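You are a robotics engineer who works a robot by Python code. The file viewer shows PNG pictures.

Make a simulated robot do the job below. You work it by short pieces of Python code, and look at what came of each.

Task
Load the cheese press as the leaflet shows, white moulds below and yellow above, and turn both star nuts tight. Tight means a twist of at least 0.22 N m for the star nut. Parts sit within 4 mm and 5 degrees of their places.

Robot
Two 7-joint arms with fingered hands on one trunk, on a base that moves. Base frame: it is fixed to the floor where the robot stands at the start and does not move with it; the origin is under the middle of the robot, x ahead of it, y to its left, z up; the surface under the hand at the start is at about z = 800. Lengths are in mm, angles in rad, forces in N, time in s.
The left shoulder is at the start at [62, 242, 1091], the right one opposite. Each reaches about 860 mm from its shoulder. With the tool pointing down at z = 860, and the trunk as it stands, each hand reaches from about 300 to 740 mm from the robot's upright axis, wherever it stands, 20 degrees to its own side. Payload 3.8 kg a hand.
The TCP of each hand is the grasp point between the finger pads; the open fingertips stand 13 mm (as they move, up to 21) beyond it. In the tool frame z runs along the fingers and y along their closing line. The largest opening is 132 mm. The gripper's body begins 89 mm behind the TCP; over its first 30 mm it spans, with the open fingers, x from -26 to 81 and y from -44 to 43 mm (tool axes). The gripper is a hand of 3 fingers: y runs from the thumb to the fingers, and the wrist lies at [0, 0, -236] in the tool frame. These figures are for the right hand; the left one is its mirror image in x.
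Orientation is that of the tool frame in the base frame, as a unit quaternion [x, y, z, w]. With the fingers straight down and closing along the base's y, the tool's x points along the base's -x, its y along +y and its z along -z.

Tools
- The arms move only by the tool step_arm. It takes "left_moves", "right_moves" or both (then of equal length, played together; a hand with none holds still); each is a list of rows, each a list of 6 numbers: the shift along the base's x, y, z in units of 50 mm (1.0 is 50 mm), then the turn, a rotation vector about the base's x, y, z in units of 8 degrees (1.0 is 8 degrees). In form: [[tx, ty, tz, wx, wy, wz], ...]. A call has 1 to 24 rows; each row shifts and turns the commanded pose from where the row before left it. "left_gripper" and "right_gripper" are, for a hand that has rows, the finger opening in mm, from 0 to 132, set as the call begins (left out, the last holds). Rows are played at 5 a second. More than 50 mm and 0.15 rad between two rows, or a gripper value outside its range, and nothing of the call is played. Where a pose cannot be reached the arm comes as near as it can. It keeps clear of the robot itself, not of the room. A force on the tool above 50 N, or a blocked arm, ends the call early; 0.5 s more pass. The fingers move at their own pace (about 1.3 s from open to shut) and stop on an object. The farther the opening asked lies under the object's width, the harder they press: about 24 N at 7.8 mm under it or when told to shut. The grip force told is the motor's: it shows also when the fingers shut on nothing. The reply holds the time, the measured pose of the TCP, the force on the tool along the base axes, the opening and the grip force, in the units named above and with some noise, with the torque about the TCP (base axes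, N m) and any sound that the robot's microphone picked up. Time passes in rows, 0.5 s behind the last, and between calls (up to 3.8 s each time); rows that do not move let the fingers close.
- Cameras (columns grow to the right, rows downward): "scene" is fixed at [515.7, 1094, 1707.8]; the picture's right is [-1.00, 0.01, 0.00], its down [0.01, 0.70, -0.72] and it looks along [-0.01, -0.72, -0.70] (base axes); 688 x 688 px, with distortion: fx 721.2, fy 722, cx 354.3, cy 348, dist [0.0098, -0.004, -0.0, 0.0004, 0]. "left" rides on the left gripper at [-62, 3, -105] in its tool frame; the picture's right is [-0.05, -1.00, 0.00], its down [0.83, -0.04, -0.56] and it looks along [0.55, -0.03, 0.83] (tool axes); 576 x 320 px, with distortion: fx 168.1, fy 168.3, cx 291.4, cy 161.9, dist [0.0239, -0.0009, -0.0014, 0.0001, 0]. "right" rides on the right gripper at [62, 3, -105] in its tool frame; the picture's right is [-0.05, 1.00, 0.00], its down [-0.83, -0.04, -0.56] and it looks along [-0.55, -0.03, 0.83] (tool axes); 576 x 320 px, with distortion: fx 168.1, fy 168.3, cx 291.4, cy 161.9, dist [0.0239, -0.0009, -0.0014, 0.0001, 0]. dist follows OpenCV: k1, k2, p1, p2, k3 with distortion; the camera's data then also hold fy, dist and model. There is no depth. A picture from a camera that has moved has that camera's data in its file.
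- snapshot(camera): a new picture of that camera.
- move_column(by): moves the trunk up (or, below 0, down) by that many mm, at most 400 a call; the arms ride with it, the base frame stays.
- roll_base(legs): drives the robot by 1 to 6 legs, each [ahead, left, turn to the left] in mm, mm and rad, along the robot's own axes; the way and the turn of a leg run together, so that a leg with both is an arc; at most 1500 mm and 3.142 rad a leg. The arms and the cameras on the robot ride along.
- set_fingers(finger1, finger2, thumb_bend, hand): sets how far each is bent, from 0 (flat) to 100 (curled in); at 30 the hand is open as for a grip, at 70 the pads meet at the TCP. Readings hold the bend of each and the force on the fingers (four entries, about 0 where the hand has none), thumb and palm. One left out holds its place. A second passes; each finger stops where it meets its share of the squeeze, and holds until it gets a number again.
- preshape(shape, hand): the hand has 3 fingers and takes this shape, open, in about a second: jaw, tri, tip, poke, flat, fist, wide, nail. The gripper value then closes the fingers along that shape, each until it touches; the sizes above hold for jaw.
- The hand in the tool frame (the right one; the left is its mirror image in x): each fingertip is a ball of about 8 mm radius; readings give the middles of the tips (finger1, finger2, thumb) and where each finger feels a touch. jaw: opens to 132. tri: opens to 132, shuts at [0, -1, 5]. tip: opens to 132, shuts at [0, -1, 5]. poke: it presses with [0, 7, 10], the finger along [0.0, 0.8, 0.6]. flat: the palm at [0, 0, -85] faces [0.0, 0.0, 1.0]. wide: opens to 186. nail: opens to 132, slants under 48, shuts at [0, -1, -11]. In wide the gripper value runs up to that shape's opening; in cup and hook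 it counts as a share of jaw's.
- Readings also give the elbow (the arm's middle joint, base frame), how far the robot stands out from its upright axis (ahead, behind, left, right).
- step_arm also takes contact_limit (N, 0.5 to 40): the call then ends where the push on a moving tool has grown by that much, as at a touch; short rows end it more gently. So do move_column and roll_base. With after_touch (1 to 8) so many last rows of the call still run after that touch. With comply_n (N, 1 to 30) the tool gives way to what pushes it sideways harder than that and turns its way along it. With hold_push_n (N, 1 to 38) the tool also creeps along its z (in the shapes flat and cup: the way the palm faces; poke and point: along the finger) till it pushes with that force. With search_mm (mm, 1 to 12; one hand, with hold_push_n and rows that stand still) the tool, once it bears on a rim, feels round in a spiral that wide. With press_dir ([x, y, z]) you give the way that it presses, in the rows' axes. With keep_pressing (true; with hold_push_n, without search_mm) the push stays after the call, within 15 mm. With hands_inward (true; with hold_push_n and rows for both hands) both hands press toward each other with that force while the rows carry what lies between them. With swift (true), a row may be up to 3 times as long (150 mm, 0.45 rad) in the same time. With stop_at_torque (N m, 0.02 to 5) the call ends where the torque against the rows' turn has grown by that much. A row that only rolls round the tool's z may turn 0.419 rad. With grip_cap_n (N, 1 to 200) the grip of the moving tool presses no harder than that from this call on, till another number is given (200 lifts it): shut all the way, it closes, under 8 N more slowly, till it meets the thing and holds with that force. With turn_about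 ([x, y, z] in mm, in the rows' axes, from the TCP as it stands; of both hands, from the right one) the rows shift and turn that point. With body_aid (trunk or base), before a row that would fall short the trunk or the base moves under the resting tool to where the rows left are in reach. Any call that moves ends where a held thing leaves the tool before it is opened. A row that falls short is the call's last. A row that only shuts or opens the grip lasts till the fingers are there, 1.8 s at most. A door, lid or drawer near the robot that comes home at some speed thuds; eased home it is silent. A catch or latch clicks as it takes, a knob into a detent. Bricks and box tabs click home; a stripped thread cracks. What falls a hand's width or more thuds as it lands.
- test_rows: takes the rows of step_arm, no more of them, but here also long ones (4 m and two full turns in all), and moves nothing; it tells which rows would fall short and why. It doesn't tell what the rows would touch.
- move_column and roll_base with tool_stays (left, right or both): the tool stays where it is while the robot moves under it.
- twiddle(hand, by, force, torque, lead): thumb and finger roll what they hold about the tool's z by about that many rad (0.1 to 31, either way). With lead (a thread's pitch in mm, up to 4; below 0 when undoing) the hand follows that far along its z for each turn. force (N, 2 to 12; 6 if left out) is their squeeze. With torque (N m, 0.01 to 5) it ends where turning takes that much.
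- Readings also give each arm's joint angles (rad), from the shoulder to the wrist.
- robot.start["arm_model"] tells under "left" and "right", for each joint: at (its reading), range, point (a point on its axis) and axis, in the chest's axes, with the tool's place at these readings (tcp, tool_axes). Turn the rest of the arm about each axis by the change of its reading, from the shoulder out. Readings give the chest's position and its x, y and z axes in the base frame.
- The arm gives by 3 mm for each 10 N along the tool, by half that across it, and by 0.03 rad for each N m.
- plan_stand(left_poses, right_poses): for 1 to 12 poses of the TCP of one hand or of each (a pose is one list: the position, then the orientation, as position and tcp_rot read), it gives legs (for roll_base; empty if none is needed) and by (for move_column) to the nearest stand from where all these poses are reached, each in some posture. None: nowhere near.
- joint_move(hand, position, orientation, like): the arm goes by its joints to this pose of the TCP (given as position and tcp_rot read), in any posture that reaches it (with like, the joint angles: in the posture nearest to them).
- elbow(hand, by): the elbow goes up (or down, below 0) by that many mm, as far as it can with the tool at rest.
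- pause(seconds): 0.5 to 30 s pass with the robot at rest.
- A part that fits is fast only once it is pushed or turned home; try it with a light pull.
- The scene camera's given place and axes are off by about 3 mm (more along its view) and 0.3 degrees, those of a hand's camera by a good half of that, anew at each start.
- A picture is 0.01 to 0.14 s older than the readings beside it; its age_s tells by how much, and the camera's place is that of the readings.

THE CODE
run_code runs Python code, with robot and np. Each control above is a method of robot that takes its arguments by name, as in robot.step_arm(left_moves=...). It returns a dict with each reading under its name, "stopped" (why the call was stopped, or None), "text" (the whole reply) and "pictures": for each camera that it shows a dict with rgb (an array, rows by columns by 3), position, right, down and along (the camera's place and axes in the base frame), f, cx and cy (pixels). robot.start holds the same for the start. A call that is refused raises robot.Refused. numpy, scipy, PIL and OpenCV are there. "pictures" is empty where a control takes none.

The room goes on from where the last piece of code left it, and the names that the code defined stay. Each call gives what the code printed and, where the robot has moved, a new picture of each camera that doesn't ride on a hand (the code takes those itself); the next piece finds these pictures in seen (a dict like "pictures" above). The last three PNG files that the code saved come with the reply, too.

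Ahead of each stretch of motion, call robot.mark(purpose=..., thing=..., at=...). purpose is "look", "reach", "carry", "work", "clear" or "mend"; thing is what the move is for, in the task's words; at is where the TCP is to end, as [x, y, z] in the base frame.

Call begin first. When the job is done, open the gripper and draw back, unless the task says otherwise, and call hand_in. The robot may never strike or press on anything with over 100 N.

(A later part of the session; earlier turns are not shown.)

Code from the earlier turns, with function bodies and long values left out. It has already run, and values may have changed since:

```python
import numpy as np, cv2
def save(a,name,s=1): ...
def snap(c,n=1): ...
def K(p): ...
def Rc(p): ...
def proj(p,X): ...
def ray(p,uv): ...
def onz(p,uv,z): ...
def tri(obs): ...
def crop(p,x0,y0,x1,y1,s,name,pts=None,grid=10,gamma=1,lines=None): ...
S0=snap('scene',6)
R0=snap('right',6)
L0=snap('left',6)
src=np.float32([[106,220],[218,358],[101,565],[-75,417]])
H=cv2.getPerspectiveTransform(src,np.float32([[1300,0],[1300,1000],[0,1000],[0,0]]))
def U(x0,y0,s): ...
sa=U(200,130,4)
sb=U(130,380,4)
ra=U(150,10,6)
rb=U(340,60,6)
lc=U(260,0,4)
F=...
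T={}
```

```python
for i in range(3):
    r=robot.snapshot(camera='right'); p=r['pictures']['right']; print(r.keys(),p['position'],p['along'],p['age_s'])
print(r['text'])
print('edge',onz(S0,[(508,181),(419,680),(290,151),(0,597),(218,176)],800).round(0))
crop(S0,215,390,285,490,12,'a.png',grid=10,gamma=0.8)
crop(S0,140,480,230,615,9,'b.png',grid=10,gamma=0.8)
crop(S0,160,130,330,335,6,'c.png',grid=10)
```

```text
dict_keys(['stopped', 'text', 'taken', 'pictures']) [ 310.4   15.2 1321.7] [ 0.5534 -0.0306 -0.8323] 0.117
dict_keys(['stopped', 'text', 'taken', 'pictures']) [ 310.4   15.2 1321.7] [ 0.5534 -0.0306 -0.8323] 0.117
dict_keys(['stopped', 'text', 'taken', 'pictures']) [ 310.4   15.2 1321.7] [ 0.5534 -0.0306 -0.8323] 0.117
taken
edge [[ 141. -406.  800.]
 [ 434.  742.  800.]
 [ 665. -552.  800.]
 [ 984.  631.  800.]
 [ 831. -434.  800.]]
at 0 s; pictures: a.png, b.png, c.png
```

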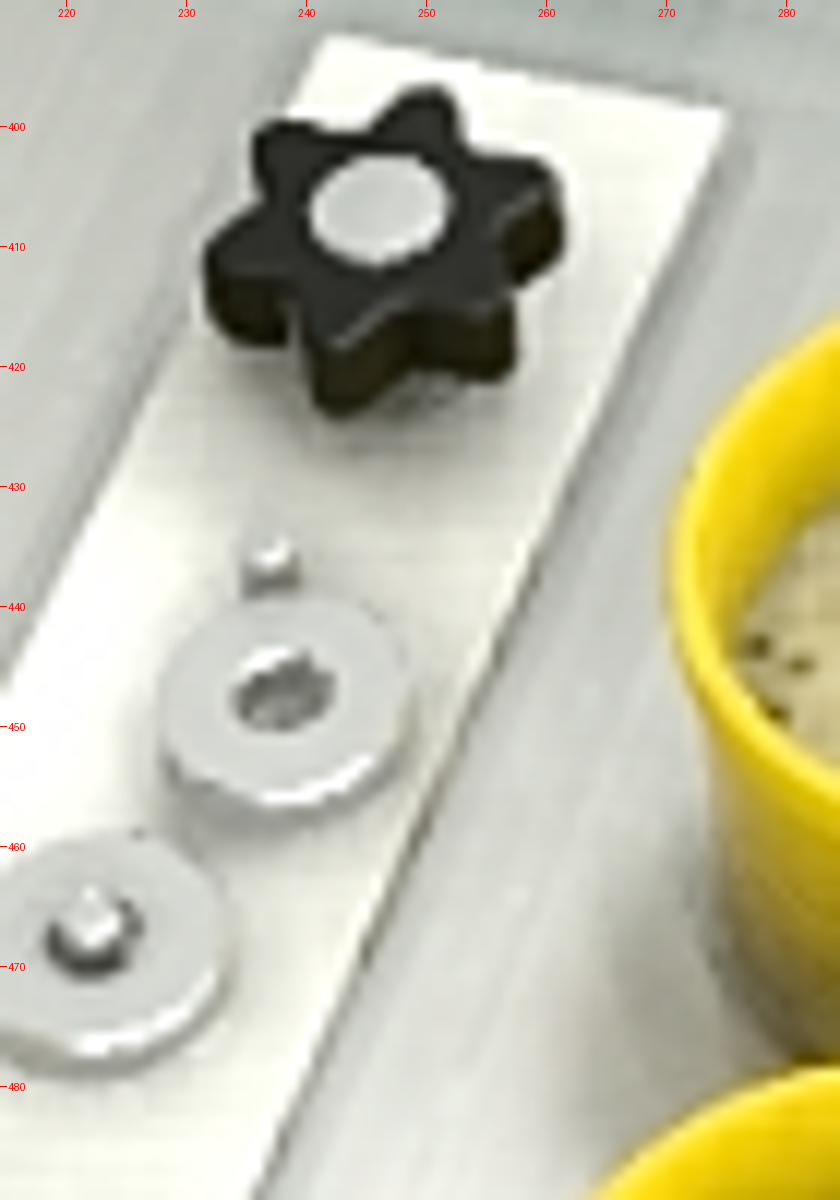

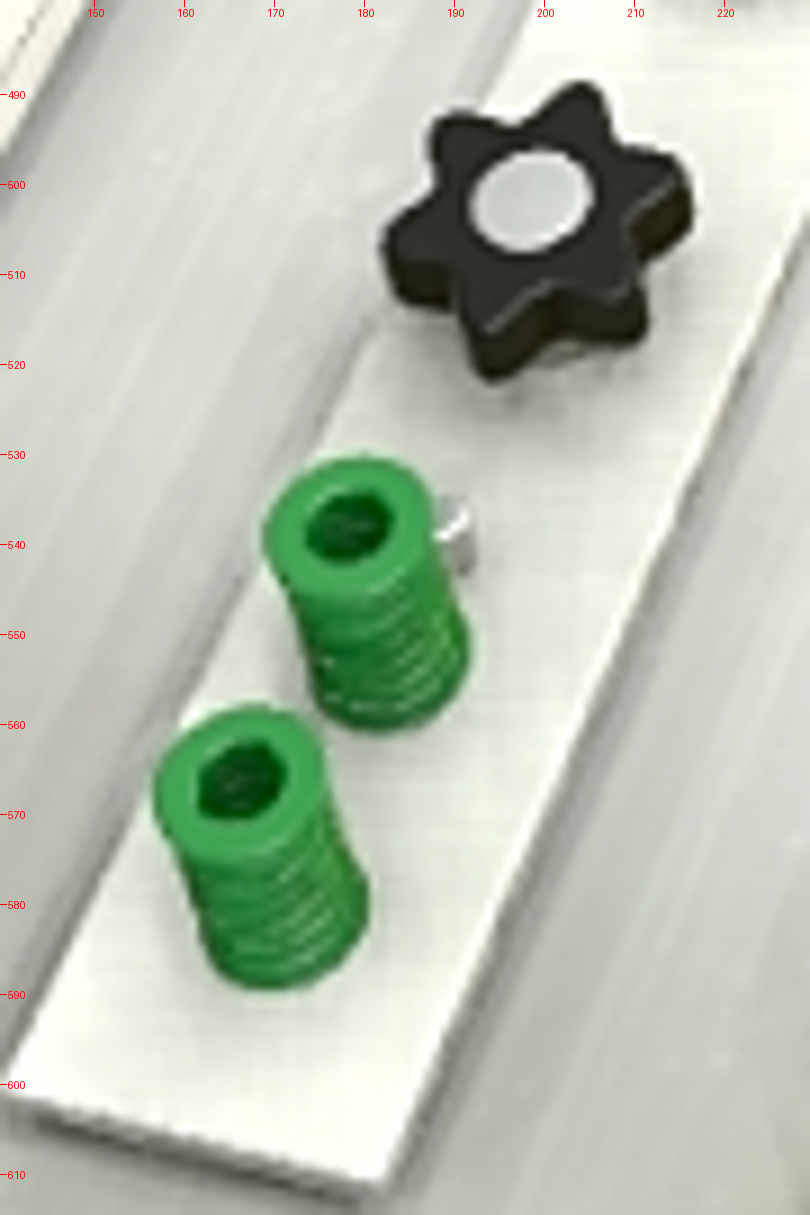

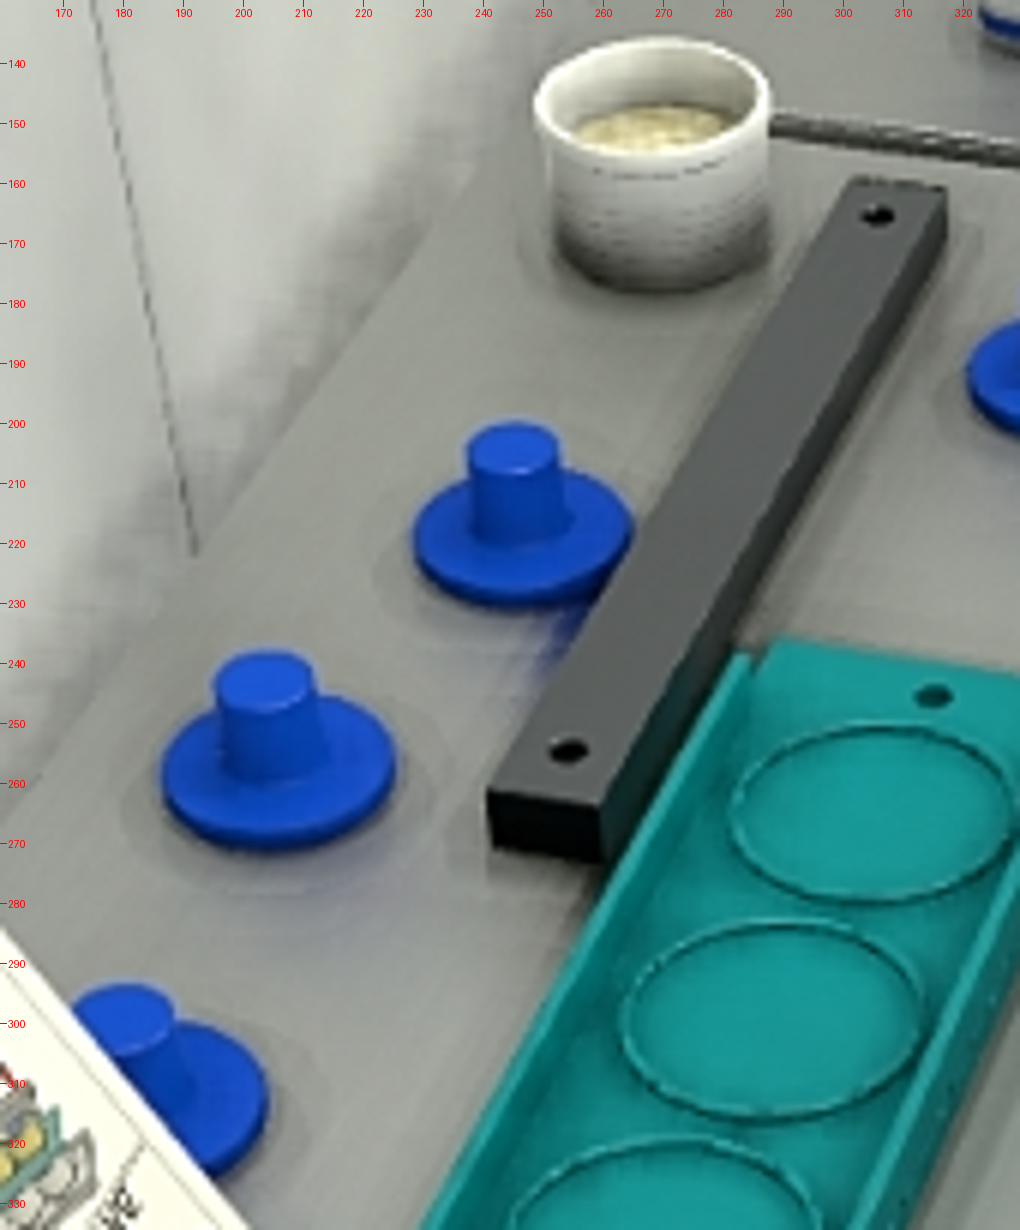

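```python
from scipy.spatial.transform import Rotation as Ro
sc=U(160,130,6); sn=U(215,390,12); ss=U(140,480,9)
O={}
for k,uv,z in [('w1',sb(1008,653),856),('w2',sa(740,226),856),('w3',sc(653,100),856),('y1',sb(686,226),856),('y2',sb(641,505),856),('y3',sb(562,800),856),
 ('fA',sa(1028,278),842),('fB',sa(917,408),842),('fC',sa(553,190),842),('fD',sc(513,447),842),('fE',sc(264,678),842),('fF',sc(122,1015),842),
 ('bL',sc(568,750),822),('bR',sc(878,214),822),('pL',sa(228,945),809),('pR',sa(462,464),809),
 ('n1',sn(378,207),835),('n2',ss(532,200),835),('wa1',sn(284,697),810),('wa2',sn(93,935),810),('s1',ss(349,526),845),('s2',ss(241,781),845),
 ('leafTR',(218,358),800),('leafBR',(101,565),800)]:
    O[k]=onz(S0,uv,z)[0]; print(k,O[k].round(0))
def quat(yaw): # yaw: direction of tool x in the base frame (deg), fingers down
    a=np.radians(yaw); x=np.array([np.cos(a),np.sin(a),0]); z=np.array([0,0,-1.]); return Ro.from_matrix(np.c_[x,np.cross(z,x),z]).as_quat()
def pose(p,yaw,z=None):
    p=list(map(float,p)); 
    if z is not None: p=p[:2]+[z]
    return p+quat(yaw).tolist()
def ps(**k):
    try:
        r=robot.plan_stand(**k); return r['text']
    except robot.Refused as e: return 'refused '+str(e)
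for k in ['w2','w3','fA','fB','fC','fD','fE','fF']:
    print(k,ps(right_poses=[pose(O[k],165,835)]))
for k in ['w1','y1','y3','n1','s2','fF']:
    print(k,ps(left_poses=[pose(O[k],75,835)]))
```

```text
w1 [476. 587. 856.]
w2 [ 439. -295.  856.]
w3 [ 709. -474.  856.]
y1 [591. 406. 856.]
y2 [601. 529. 856.]
y3 [620. 639. 856.]
fA [ 282. -264.  842.]
fB [ 353. -142.  842.]
fC [ 543. -357.  842.]
fD [ 743. -247.  842.]
fE [ 813. -107.  842.]
fF [831.  69. 842.]
bL [711. -93. 822.]
bR [ 620. -444.  822.]
pL [680. 211. 809.]
pR [ 589. -140.  809.]
n1 [684. 329. 835.]
n2 [733. 507. 835.]
wa1 [692. 391. 810.]
wa2 [712. 429. 810.]
s1 [750. 571. 845.]
s2 [758. 613. 845.]
leafTR [752. 183. 800.]
leafBR [861. 585. 800.]
w2 legs: []
by: 0.0
w3 legs: [[75.0, -75.0, 0.0], [0.0, 0.0, 0.524]]
by: 0.0
fA legs: [[0.0, 75.0, 0.0]]
by: 0.0
fB legs: []
by: 0.0
fC legs: []
by: 0.0
fD legs: [[150.0, 75.0, 0.0], [0.0, 0.0, 0.262]]
by: 0.0
fE legs: [[150.0, 150.0, 0.0], [0.0, 0.0, 0.524]]
by: 0.0
fF legs: [[150.0, 225.0, 0.0], [0.0, 0.0, 0.524]]
by: 0.0
w1 legs: [[75.0, 0.0, 0.0]]
by: 0.0
y1 legs: [[75.0, 0.0, 0.0]]
by: 0.0
y3 legs: [[150.0, 150.0, 0.0]]
by: 0.0
n1 legs: [[150.0, 0.0, 0.0]]
by: 0.0
s2 legs: [[225.0, 300.0, 0.0]]
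by: 0.0
fF legs: [[150.0, 0.0, 0.0], [0.0, 0.0, -0.524]]
by: 0.0
at 0 s; pictures: scene
```

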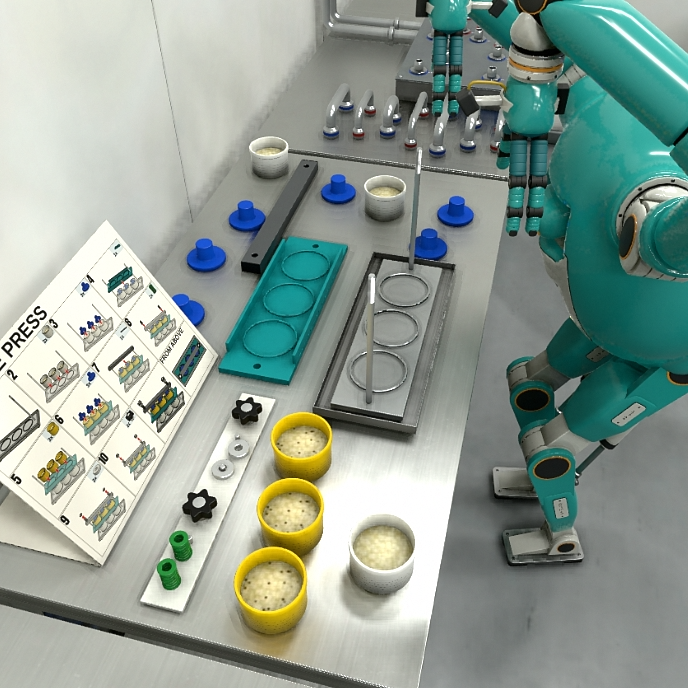

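```python
def Rm(yaw): return Ro.from_quat(quat(yaw))
def tr(hand,p,yaw,cur=None):
    s=robot.start if cur is None else cur
    p0=np.array(s[hand+'_position']); R0_=Ro.from_quat(s[hand+'_tcp_rot'])
    Rt=Rm(yaw) if np.isscalar(yaw) else yaw
    row=list((np.array(p)-p0)/50)+list(np.degrees((Rt*R0_.inv()).as_rotvec())/8)
    try: return robot.test_rows(**{hand+'_moves':[row]})['text']
    except robot.Refused as e: return 'refused '+str(e)
for k in ['w3','fA','fD','fE','fF']:
    print(k,tr('right',[*O[k][:2],835],165))
for k in ['w1','y1','y3','s2']:
    print(k,tr('left',[*O[k][:2],835],75))
print('ring1',tr('right',[411,29,870],75))
print('ring3',tr('left',[466,241,870],75))
```

```text
w3 right hand would fall short: row 1 (row 1: the arm is stretched; short by 71.0 mm and 0.017 rad; no clear posture reaches the last pose from here; it does with the base 100.0 mm ahead and 0.0 to the left and the trunk moved by -150.0; it does with the tool turned by [-0.14, -0.506, 0.0] rad about the base axes; with body_aid the robot looks for a place from which the rows are in reach)
right fingertips at the last pose, as now bent (base frame): [[715.0, -399.0, 831.0], [738.0, -406.0, 831.0], [688.0, -547.0, 832.0]]
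fA right hand would fall short: row 1 (row 1: joint 4, 6 at its end (1 is at the shoulder); short by 132.0 mm and 0.07 rad; the last pose is in reach with the trunk moved by 50.0 mm; with body_aid the robot looks for a place from which the rows are in reach)
right fingertips at the last pose, as now bent (base frame): [[289.0, -189.0, 831.0], [312.0, -196.0, 831.0], [262.0, -337.0, 832.0]]
fD right hand would fall short: row 1 (row 1: the arm is stretched; short by 61.0 mm and 0.017 rad; no clear posture reaches the last pose from here; it does with the base 100.0 mm ahead and 0.0 to the left; it does with the tool turned by [0.262, -0.454, 0.0] rad about the base axes; with body_aid the robot looks for a place from which the rows are in reach)
right fingertips at the last pose, as now bent (base frame): [[749.0, -173.0, 831.0], [773.0, -179.0, 831.0], [722.0, -320.0, 832.0]]
fE right hand would fall short: row 1 (row 1: the arm is stretched; short by 184.0 mm and 0.087 rad; no clear posture reaches the last pose from here; it does with the base 200.0 mm ahead and 0.0 to the left; with body_aid the robot looks for a place from which the rows are in reach)
right fingertips at the last pose, as now bent (base frame): [[819.0, -33.0, 831.0], [842.0, -39.0, 831.0], [792.0, -180.0, 832.0]]
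fF right hand would fall short: row 1 (row 1: the arm is stretched; short by 270.0 mm and 0.122 rad; no clear posture reaches the last pose from here; it does with the base 300.0 mm ahead and 0.0 to the left; with body_aid the robot looks for a place from which the rows are in reach)
right fingertips at the last pose, as now bent (base frame): [[838.0, 143.0, 831.0], [861.0, 136.0, 831.0], [811.0, -4.0, 832.0]]
w1 left hand would fall short: row 1 (row 1: joint 7 at its end (1 is at the shoulder); short by 74.0 mm and 0.262 rad; another posture of the arm reaches the last pose; with body_aid the robot looks for a place from which the rows are in reach)
left fingertips at the last pose, as now bent (base frame): [[543.0, 556.0, 830.0], [549.0, 579.0, 830.0], [402.0, 606.0, 830.0]]
y1 left hand would fall short: row 1 (row 1: joint 1, 7 at its end (1 is at the shoulder); short by 33.0 mm and 0.122 rad; another posture of the arm reaches the last pose; with body_aid the robot looks for a place from which the rows are in reach)
left fingertips at the last pose, as now bent (base frame): [[658.0, 374.0, 830.0], [664.0, 398.0, 830.0], [517.0, 425.0, 830.0]]
y3 left hand would fall short: row 1 (row 1: joint 7 at its end (1 is at the shoulder); short by 166.0 mm and 0.506 rad; no clear posture reaches the last pose from here; it does with the base 71.0 mm ahead and 71.0 to the left; it does with the tool turned by [0.262, -0.454, 0.0] rad about the base axes; with body_aid the robot looks for a place from which the rows are in reach)
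left fingertips at the last pose, as now bent (base frame): [[687.0, 607.0, 830.0], [693.0, 630.0, 830.0], [546.0, 657.0, 830.0]]
s2 left hand would fall short: row 1 (row 1: joint 2 at its end (1 is at the shoulder); short by 260.0 mm and 0.733 rad; no clear posture reaches the last pose from here; it does with the base 141.0 mm ahead and 141.0 to the left and the trunk moved by -150.0; with body_aid the robot looks for a place from which the rows are in reach)
left fingertips at the last pose, as now bent (base frame): [[826.0, 581.0, 830.0], [832.0, 605.0, 830.0], [685.0, 632.0, 830.0]]
ring1 every row is in reach
right fingertips at the last pose, as now bent (base frame): [[485.0, 21.0, 866.0], [478.0, -2.0, 866.0], [338.0, 48.0, 867.0]]
ring3 every row is in reach
left fingertips at the last pose, as now bent (base frame): [[533.0, 209.0, 865.0], [540.0, 233.0, 865.0], [393.0, 260.0, 865.0]]
at 0 s; pictures: scene
```

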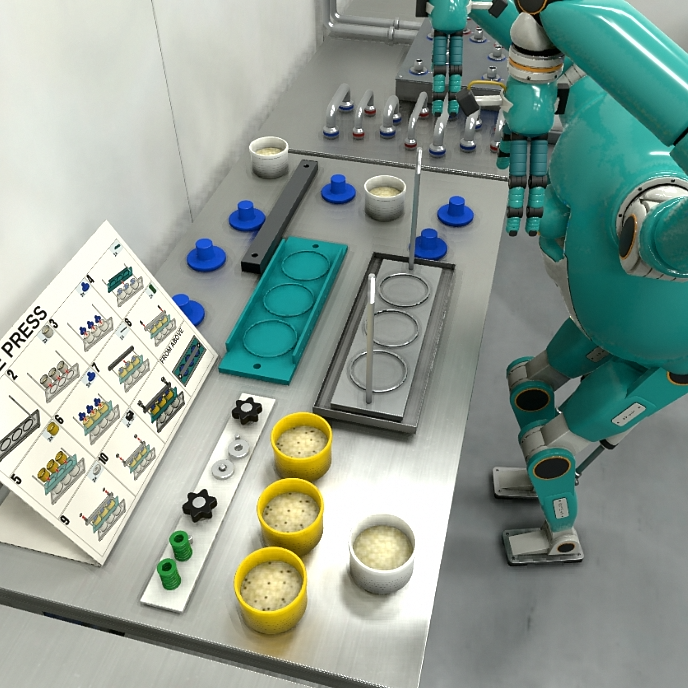

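```python
C=np.array([439.,135.,0]); ang=np.radians(75.4); u=np.array([np.cos(ang),np.sin(ang),0]); v=np.array([u[1],-u[0],0]); ez=np.array([0,0,1.])
def prof(x,y): return [[x,y,z] for z in np.linspace(0,1400,15)]
lines=[proj(S0,prof(x,0)) for x in (0,100,200)]+[proj(S0,[[x,0,z] for x in (0,100,200)]) for z in (400,600,800,1000,1200)]
crop(S0,440,0,688,600,2,'a.png',grid=20,lines=lines)
lines=[proj(L0,prof(x,0)[:13]) for x in (0,100,200)]+[proj(L0,[[x,0,z] for x in (0,100,200)]) for z in (0,400,600,800,1000,1200)]
crop(L0,280,70,576,320,4,'b.png',grid=20,lines=lines,gamma=0.7)
crop(R0,200,0,576,100,3,'c.png',grid=20,gamma=0.8)
```

```text
at 0 s; pictures: a.png, b.png, c.png
```

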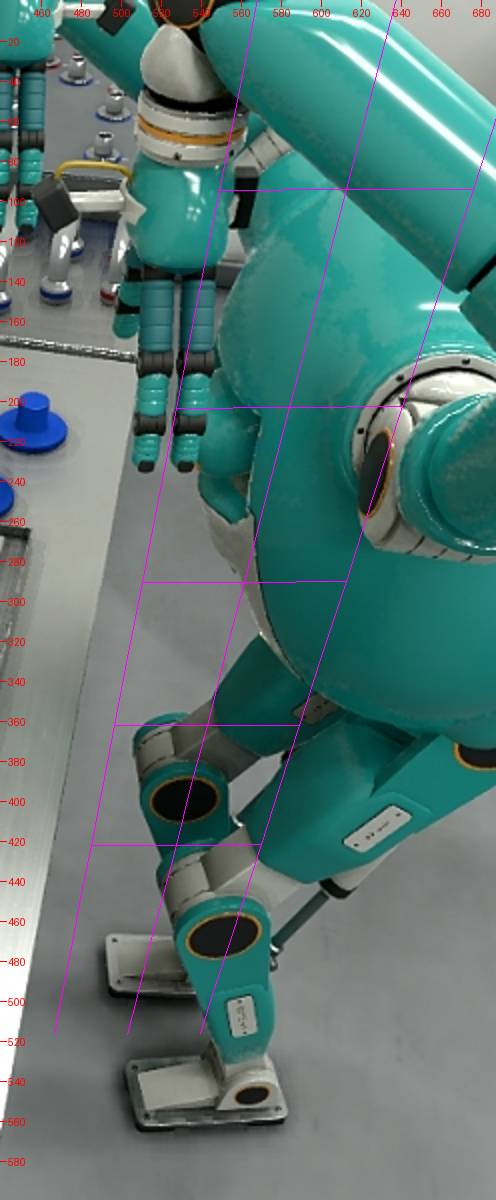

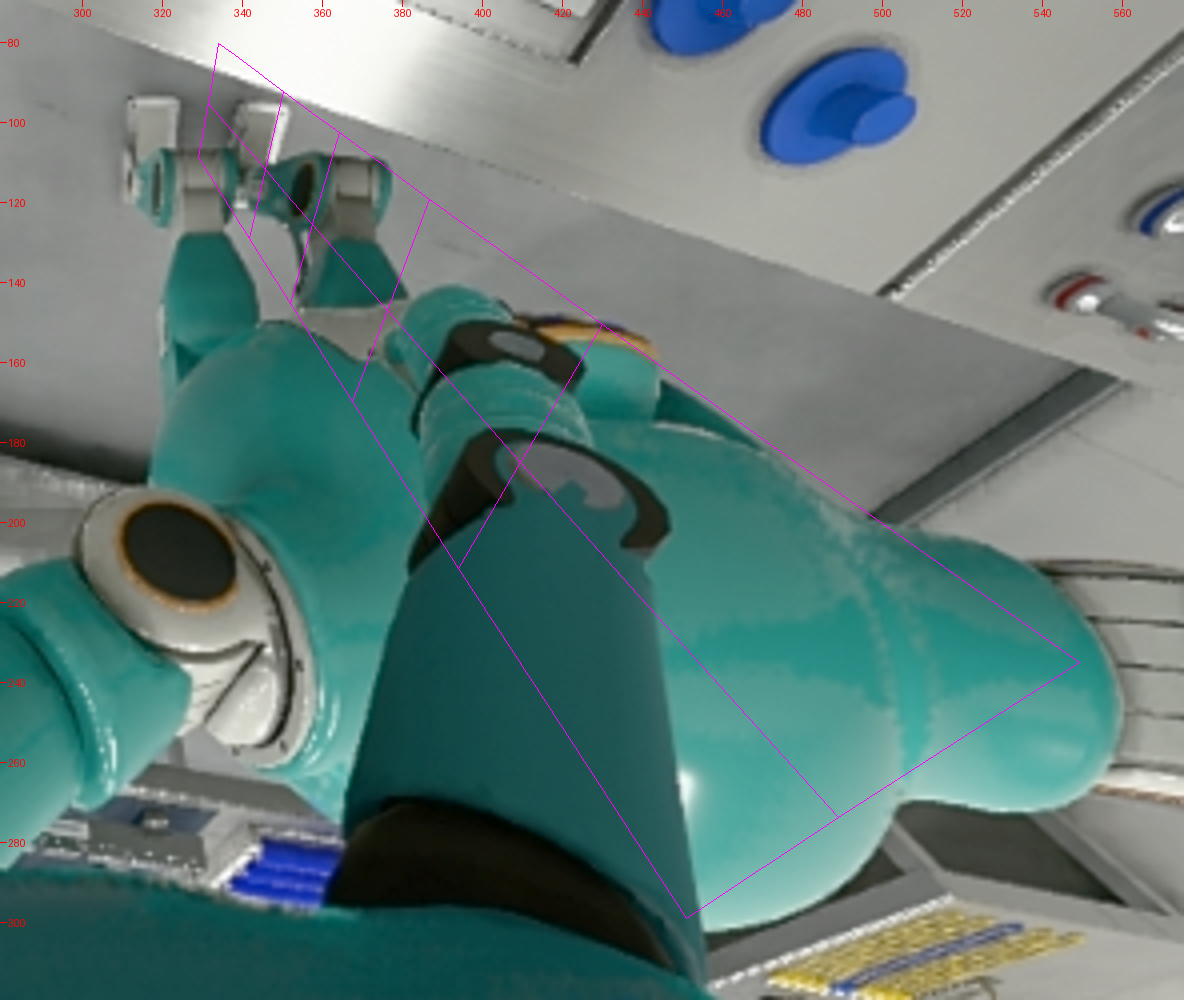

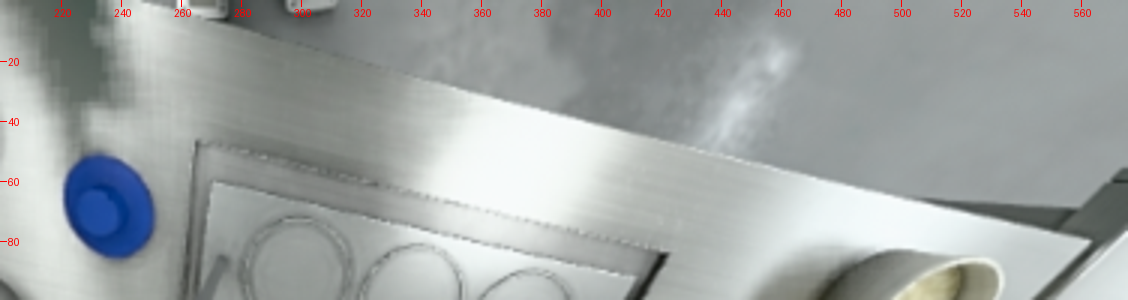

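```python
for x in range(660,800,20):
    print(x,ps(right_poses=[pose([x,-242,835],75)]).replace('\n',' '),'|',tr('right',[x,-242,835],75).split('\n')[0][40:260])
AM=robot.start['arm_model']
def chest_of(r):
    return np.array(r['chest position']),np.array(r['chest axes']).T
def fk(hand,q,ch):
    m=AM[hand]; R=np.eye(3); t=np.zeros(3); pts=[]; axs=[]
    for i in range(7):
        p=np.array(m['point'][i]); a=np.array(m['axis'][i]); a=a/np.linalg.norm(a)
        pts.append(R@p+t); axs.append(R@a)
        Ri=Ro.from_rotvec(a*(q[i]-m['at'][i])).as_matrix()
        t=t+R@(p-Ri@p); R=R@Ri
    c,A=ch
    return A@(R@np.array(m['tcp'])+t)+c, A@R@np.array(m['tool_axes']).T, np.array(pts)@A.T+c, np.array(axs)@A.T
ch0=chest_of(robot.start)
for h in('left','right'):
    p,R,pts,_=fk(h,robot.start[h+'_joint angles'],ch0); print(p.round(1),R.round(3).tolist(),pts.round(0).tolist())
```

```text
660 legs: [[75.0, 0.0, 0.0]] by: -100.0 | 
680 legs: [[150.0, 0.0, 0.0]] by: 0.0 | 
700 legs: [[150.0, 0.0, 0.0]] by: 0.0 | 
720 legs: [[150.0, 0.0, 0.0]] by: 0.0 | 1: the arm is stretched; short by 26.0 mm and 0.087 rad; the last pose is in reach with the trunk moved by -100.0 mm; with body_aid the robot looks for a place from which the rows are in reach)
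740 legs: [[150.0, 75.0, 0.0], [0.0, 0.0, 0.262]] by: 0.0 | 1: the arm is stretched; short by 57.0 mm and 0.175 rad; no clear posture reaches the last pose from here; it does with the base 100.0 mm ahead and 0.0 to the left; it does with the tool turned by [0.262, -0.454, 0.0] ra
760 legs: [[150.0, 75.0, 0.0], [0.0, 0.0, 0.262]] by: 0.0 | 1: the arm is stretched; short by 88.0 mm and 0.262 rad; no clear posture reaches the last pose from here; it does with the base 100.0 mm ahead and 0.0 to the left and the trunk moved by -150.0; it does with the tool tur
780 legs: [[150.0, 75.0, 0.0], [0.0, 0.0, 0.262]] by: 0.0 | 1: the arm is stretched; short by 119.0 mm and 0.349 rad; no clear posture reaches the last pose from here; it does with the base 100.0 mm ahead and 0.0 to the left and the trunk moved by -150.0; with body_aid the robot 
[ 310.5  310.1 1220.7] [[-1.0, 0.001, 0.001], [0.001, 1.0, -0.002], [-0.001, -0.002, -1.0]] [[52.0, 173.0, 1094.0], [62.0, 241.0, 1092.0], [68.0, 315.0, 1154.0], [103.0, 472.0, 1315.0], [173.0, 434.0, 1375.0], [310.0, 311.0, 1457.0], [310.0, 310.0, 1402.0]]
[ 371.8   10.1 1220.4] [[-1.0, 0.0, -0.001], [0.0, 1.0, 0.0], [0.001, 0.0, -1.0]] [[52.0, -175.0, 1094.0], [77.0, -233.0, 1122.0], [155.0, -246.0, 1177.0], [336.0, -251.0, 1315.0], [364.0, -173.0, 1371.0], [372.0, 10.0, 1457.0], [372.0, 10.0, 1402.0]]
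at 0 s; pictures: scene
```

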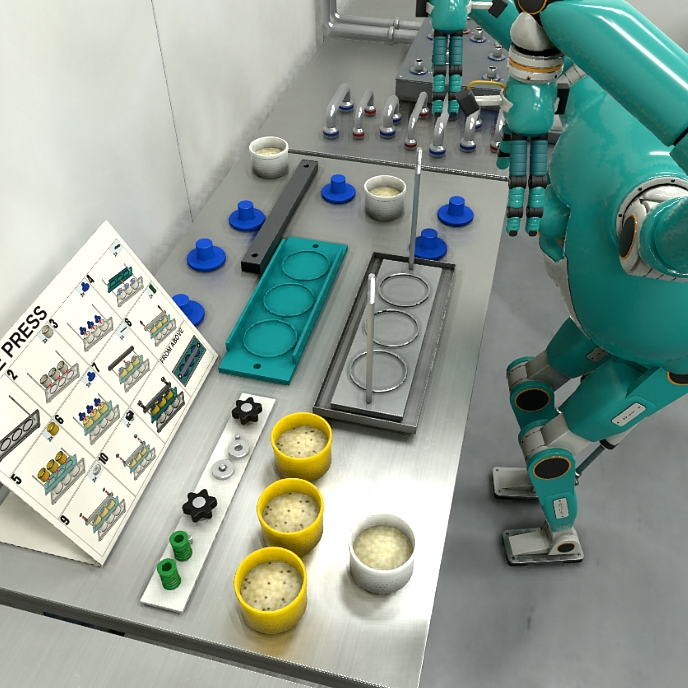

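```python
def W(uu,vv,z=0): return C+uu*u+vv*v+z*ez
def UV(p): d=np.array(p,float)[:3]-C; return np.array([d@u,d@v,d[2]])
RODS=[np.array([393.5,-39.]),np.array([484.5,309.])]; RODTOP=1088
def chest_at(x,y,h,dz=0):
    Rz=Ro.from_euler('z',h).as_matrix(); return Rz@ch0[0]+np.array([x,y,dz]),Rz@ch0[1]
def ik(hand,q,p,R,ch,it=30,w=None):
    q=np.array(q,float); rg=np.array(AM[hand]['range'])
    for i in range(it):
        pp,RR,pts,ax=fk(hand,q,ch)
        e=np.r_[p-pp,250*Ro.from_matrix(R@RR.T).as_rotvec()]
        if np.linalg.norm(e)<0.05: break
        J=np.vstack([np.cross(ax,pp-pts).T,250*ax.T])
        dq=J.T@np.linalg.solve(J@J.T+25*np.eye(6),e)
        sat=((q>=rg[:,1]-1e-6)&(dq>0))|((q<=rg[:,0]+1e-6)&(dq<0))
        if sat.any():
            J=J*(~sat); dq=J.T@np.linalg.solve(J@J.T+25*np.eye(6),e)
        dq*=min(1,0.3/max(abs(dq).max(),1e-9)); q=np.clip(q+dq,rg[:,0],rg[:,1])
    return q,np.linalg.norm(e)
def body(hand,q,ch,gap=100):
    p,R,pts,_=fk(hand,q,ch); sg=1 if hand=='right' else -1; B=[]
    for t in np.linspace(0,1,12): B.append(('upper',pts[1]+t*(pts[3]-pts[1]),58))
    for t in np.linspace(0,1,12): B.append(('fore',pts[3]+t*(pts[5]-pts[3]),52-14*t))
    for z in (-210,-180,-150): B.append(('wrist',p+R@[0,0,z],36))
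    for y in (-18,18): B.append(('palm',p+R@[0,y,-110],28))
    B.append(('cam',p+R@[sg*62,3,-112],26)); B.append(('cam',p+R@[sg*50,3,-140],22))
    for t in np.linspace(0,1,5):
        yy=35+(gap/2+8-35)*min(1,t*1.6)+10*np.sin(np.pi*t); z=-90+98*t
        for x,s in((12,1),(-12,1),(0,-1)): B.append(('finger',p+R@[x,s*yy,z],11))
    return B
def rodclear(B):
    best=(1e9,'')
    for n,c,r in B:
        for i,rd in enumerate(RODS):
            d=np.hypot(np.linalg.norm(c[:2]-rd),max(0,c[2]-RODTOP))-r-5
            if d<best[0]: best=(round(d),n+'-'+'RL'[i])
    return best
def sim(hand,q,ch,wps,gap=100,verbose=True):
    p,R,_,_=fk(hand,q,ch); R=Ro.from_matrix(R)
    for name,pt,Rt in wps:
        if np.isscalar(Rt): Rt=Rm(Rt)
        pt=np.array(pt,float); rv=(Rt*R.inv()).as_rotvec(); n=int(max(np.linalg.norm(pt-p)/25,np.linalg.norm(rv)/.1))+1
        worst=(1e9,''); em=0
        for i in range(1,n+1):
            q,e=ik(hand,q,p+(pt-p)*i/n,(Ro.from_rotvec(rv*i/n)*R).as_matrix(),ch); em=max(em,e)
            worst=min(worst,rodclear(body(hand,q,ch,gap)))
        p,R=pt,Rt
        if verbose: print(f'{name:8s} err {em:5.1f} clr {worst} q {q.round(2).tolist()} elbow {fk(hand,q,ch)[2][3].round(0)}')
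    return q
ch1=chest_at(94,80,0)
def at(k,z): return np.r_[O[k][:2],z]
q=sim('right',robot.start['right_joint angles'],ch1,[('a',W(-330,120,1150),130),('hov',at('w3',940),100),('w3',at('w3',838),100),('up',at('w3',950),100),('via',W(-130,170,960),75),('r2',W(0,0,960),75),('r2',W(0,0,865),75),('r2',W(0,0,960),75),('via',W(-130,140,960),75),('via',W(-280,150,960),75),('w2',at('w2',930),75),('w2',at('w2',838),75),('w2',at('w2',960),75),('via',W(-280,150,960),75),('via',W(-130,140,960),75),('r1',W(-109,0,950),75),('r1',W(-109,0,865),75)])
q=sim('left',robot.start['left_joint angles'],ch1,[('hov',at('w1',960),150),('w1',at('w1',838),150),('up',at('w1',960),150),('via',W(290,130,960),120),('via',W(130,140,960),90),('r3',W(109,0,950),80),('r3',W(109,0,865),80)])
```

```text
a        err   0.0 clr (104, 'finger-R') q [2.34, 1.61, -1.18, 1.91, 2.17, -2.01, 0.28] elbow [ 306. -420. 1245.]
hov      err   2.8 clr (160, 'upper-R') q [1.9, 1.12, -1.45, 0.32, 1.75, -1.65, -0.55] elbow [ 440. -337. 1147.]
w3       err   0.8 clr (145, 'upper-R') q [1.72, 0.99, -1.42, 0.17, 1.8, -1.5, -0.62] elbow [ 453. -318. 1089.]
up       err   5.4 clr (145, 'upper-R') q [1.94, 1.04, -1.48, 0.16, 1.75, -1.68, -0.63] elbow [ 453. -315. 1149.]
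via      err 151.8 clr (22, 'upper-R') q [2.16, 0.17, 0.02, 0.03, 0.28, -2.01, 0.56] elbow [ 475.  -56. 1179.]
r2       err 176.3 clr (12, 'upper-R') q [2.34, -0.33, 0.06, 0.03, 0.37, -2.01, 1.09] elbow [ 382.   86. 1179.]
r2       err 170.1 clr (23, 'finger-L') q [2.12, -0.4, 0.04, 0.03, 0.25, -1.96, 1.1] elbow [ 388.   88. 1114.]
r2       err 171.4 clr (19, 'finger-L') q [2.34, -0.33, 0.07, 0.03, 0.36, -2.01, 1.09] elbow [ 382.   86. 1179.]
via      err 183.5 clr (12, 'upper-R') q [2.17, 0.13, 0.04, 0.03, 0.26, -2.01, 0.6] elbow [ 471.  -44. 1178.]
via      err 220.0 clr (23, 'upper-R') q [2.06, 0.51, 0.04, 0.03, 0.22, -2.01, 0.21] elbow [ 491. -167. 1175.]
w2       err 253.0 clr (88, 'upper-R') q [1.85, 0.9, 0.05, 0.03, 0.27, -2.01, -0.22] elbow [ 461. -300. 1146.]
w2       err 248.6 clr (140, 'upper-R') q [1.62, 0.81, 0.08, 0.03, 0.36, -2.01, -0.21] elbow [ 463. -298. 1073.]
w2       err 258.7 clr (140, 'upper-R') q [1.94, 0.92, 0.02, 0.03, 0.25, -2.01, -0.22] elbow [ 458. -298. 1173.]
via      err 256.2 clr (78, 'upper-R') q [2.06, 0.51, 0.04, 0.03, 0.22, -2.01, 0.21] elbow [ 491. -167. 1175.]
via      err 216.7 clr (18, 'upper-R') q [2.17, 0.13, 0.05, 0.03, 0.25, -2.01, 0.6] elbow [ 471.  -44. 1178.]
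r1       err 254.3 clr (7, 'upper-R') q [2.23, -0.18, 0.05, 0.03, 0.31, -2.01, 0.92] elbow [ 422.   47. 1164.]
r1       err 250.3 clr (-14, 'upper-R') q [2.01, -0.25, 0.04, 0.03, 0.2, -2.01, 0.93] elbow [ 426.   47. 1096.]
hov      err   0.0 clr (101, 'finger-L') q [-0.0, 1.68, 0.65, 1.78, -1.42, 1.77, -1.81] elbow [ 189.  641. 1133.]
w1       err   0.0 clr (210, 'finger-L') q [-0.01, 1.65, 0.3, 1.84, -1.53, 1.43, -1.81] elbow [ 185.  643. 1114.]
up       err   0.0 clr (210, 'finger-L') q [-0.03, 1.69, 0.66, 1.78, -1.41, 1.76, -1.81] elbow [ 188.  640. 1135.]
via      err   0.0 clr (86, 'finger-L') q [-0.65, 2.57, 0.96, 1.39, -0.96, 1.32, -2.15] elbow [ 366.  493. 1253.]
via      err  87.2 clr (62, 'finger-L') q [-1.06, 2.57, 1.73, 1.57, -1.35, 1.53, -2.09] elbow [ 386.  503. 1194.]
r3       err  61.6 clr (31, 'wrist-L') q [-1.06, 2.49, 1.77, 2.14, -1.3, 1.51, -1.98] elbow [ 369.  523. 1197.]
r3       err   0.0 clr (1, 'fore-L') q [-1.15, 2.53, 1.59, 2.17, -1.49, 1.32, -1.94] elbow [ 381.  518. 1173.]
at 0 s; pictures: none, as the robot has not moved
```

```python
LOG=[]; ST=dict(robot.start)
def show(r,hands=('left','right')):
    global ST
    ST.update({k:val for k,val in r.items() if k not in('pictures',)})
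    LOG.append({k:val for k,val in r.items() if k!='pictures'})
    print('t',r.get('time'),'stopped:',r.get('stopped'),'| base',r.get('robot x, y, heading'),'chest',r.get('chest position'))
    for h in hands:
        if h+'_position' not in r: continue
        R=Ro.from_quat(r[h+'_tcp_rot']).as_matrix()
        print(' ',h,r[h+'_position'],'uv',UV(r[h+'_position'])[:2].round(1),'yaw %.1f'%(np.degrees(np.arctan2(R[1,0],R[0,0]))%360),'z',R[:,2].round(3),'F',r[h+'_contact_force'],'M',r[h+'_moment'],'gap',r[h+'_finger_gap'],'grip',r[h+'_grasp_force'])
        print('    q',r[h+'_joint angles'],'elbow',r[h+'_elbow'],'clr',rodclear(body(h,r[h+'_joint angles'],chest_of(ST),r[h+'_finger_gap'])))
    known=set(robot.start.keys())
    extra=[l for l in r['text'].split('\n') if l.split(':')[0] not in known]
    if extra: print('  extra:',extra)
    return r
robot.mark(purpose='reach',thing='white moulds (trunk up to keep the arms over the rods)',at=[372.8,11.6,1218.3])
r=show(robot.move_column(by=75,tool_stays='both'))
print(r['text'])
```

```text
t 1.9 stopped: None | base [-2.8, 0.8, 0.001] chest [-9.3, -0.0, 1177.1]
  left [311.4, 311.0, 1218.8] uv [ 138.2 -167.8] yaw 180.0 z [-0.002 -0.002 -1.   ] F [0.3, -0.1, -0.2] M [0.0, -0.01, -0.01] gap 132.0 grip 0.0
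    q [0.101, 2.347, 0.518, 1.868, -0.71, 1.656, -0.967] elbow [59.1, 461.6, 1406.8] clr (199, 'finger-L')
  right [374.2, 10.7, 1217.7] uv [-136.6  -31.4] yaw 180.0 z [-0.002  0.002 -1.   ] F [-0.1, -0.5, 0.5] M [-0.02, 0.0, 0.01] gap 132.1 grip 0.1
    q [2.19, 0.679, -1.187, 1.515, 2.096, -1.815, -0.147] elbow [309.4, -267.0, 1369.5] clr (110, 'finger-R')
time: 1.9
left_position: [311.4, 311.0, 1218.8]
left_tcp_rot: [0.0, 1.0, -0.001, -0.001]
left_contact_force: [0.3, -0.1, -0.2]
left_moment: [0.0, -0.01, -0.01]
left_finger_gap: 132.0
left_grasp_force: 0.0
left_shape: jaw
left_bend: [30.0, 30.0, 30.0]
left_finger forces: [0.0, 0.0, 0.0, 0.1, 0.1, 0.1]
left_fingertips: [[-11.7, 74.6, 5.2], [11.8, 73.4, 5.4], [-0.2, -75.2, 3.4]]
left_joint angles: [0.101, 2.347, 0.518, 1.868, -0.71, 1.656, -0.967]
left_elbow: [59.1, 461.6, 1406.8]
right_position: [374.2, 10.7, 1217.7]
right_tcp_rot: [0.0, 1.0, 0.001, -0.001]
right_contact_force: [-0.1, -0.5, 0.5]
right_moment: [-0.02, 0.0, 0.01]
right_finger_gap: 132.1
right_grasp_force: 0.1
right_shape: jaw
right_bend: [30.0, 30.0, 30.0]
right_finger forces: [0.1, 0.0, 0.0, 0.0, 0.0, 0.0]
right_fingertips: [[12.0, 74.4, 4.9], [-12.8, 73.9, 4.8], [-0.3, -75.1, 4.0]]
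right_joint angles: [2.19, 0.679, -1.187, 1.515, 2.096, -1.815, -0.147]
right_elbow: [309.4, -267.0, 1369.5]
trunk travel left (down, up): [-475.0, 7.0]
robot x, y, heading: [-2.8, 0.8, 0.001]
stands out: [416.0, 280.0, 542.0, 330.0]
chest position: [-9.3, -0.0, 1177.1]
chest axes: [[0.9873, 0.0, -0.1588], [0.0, 1.0, -0.0001], [0.1588, 0.0001, 0.9873]]
at 2 s; pictures: scene
```

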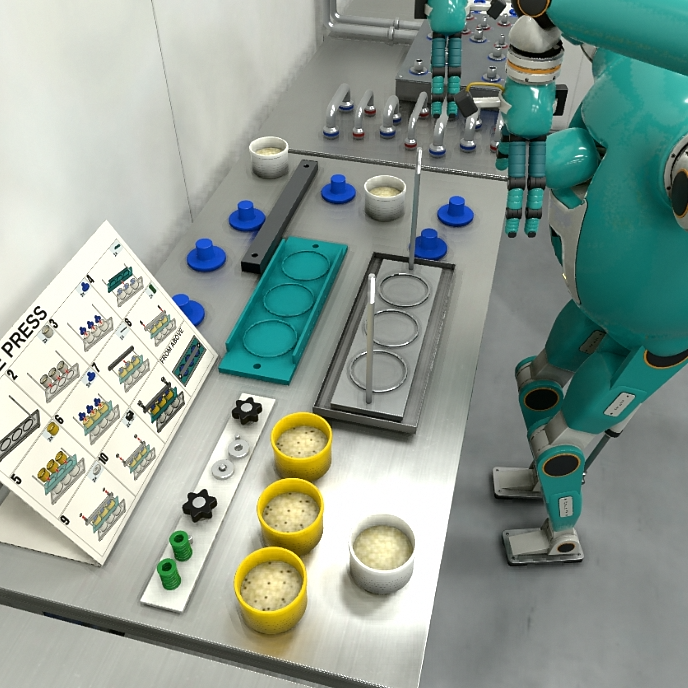

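```python
S1=snap('scene'); L1=snap('left'); R1=snap('right')
lines=[proj(S1,prof(x,0)) for x in (0,100,200)]+[proj(S1,[[x,0,z] for x in (0,100,200)]) for z in (400,600,800,1000,1200)]
crop(S1,470,60,688,560,3,'a.png',grid=20,lines=lines)
lines=[proj(L1,[[x,y,800] for y in np.linspace(-250,250,11)]) for x in (0,50,100,150)]+[proj(L1,[[x,y,800] for x in (0,50,100,150)]) for y in (-200,-100,0,100,200)]
crop(L1,280,70,520,250,5,'b.png',grid=20,lines=lines,gamma=0.7)
print(L1['position'],R1['position'])
```

```text
[ 373.2  313.6 1325.2] [ 312.    15.5 1321.8]
at 2 s; pictures: a.png, b.png
```

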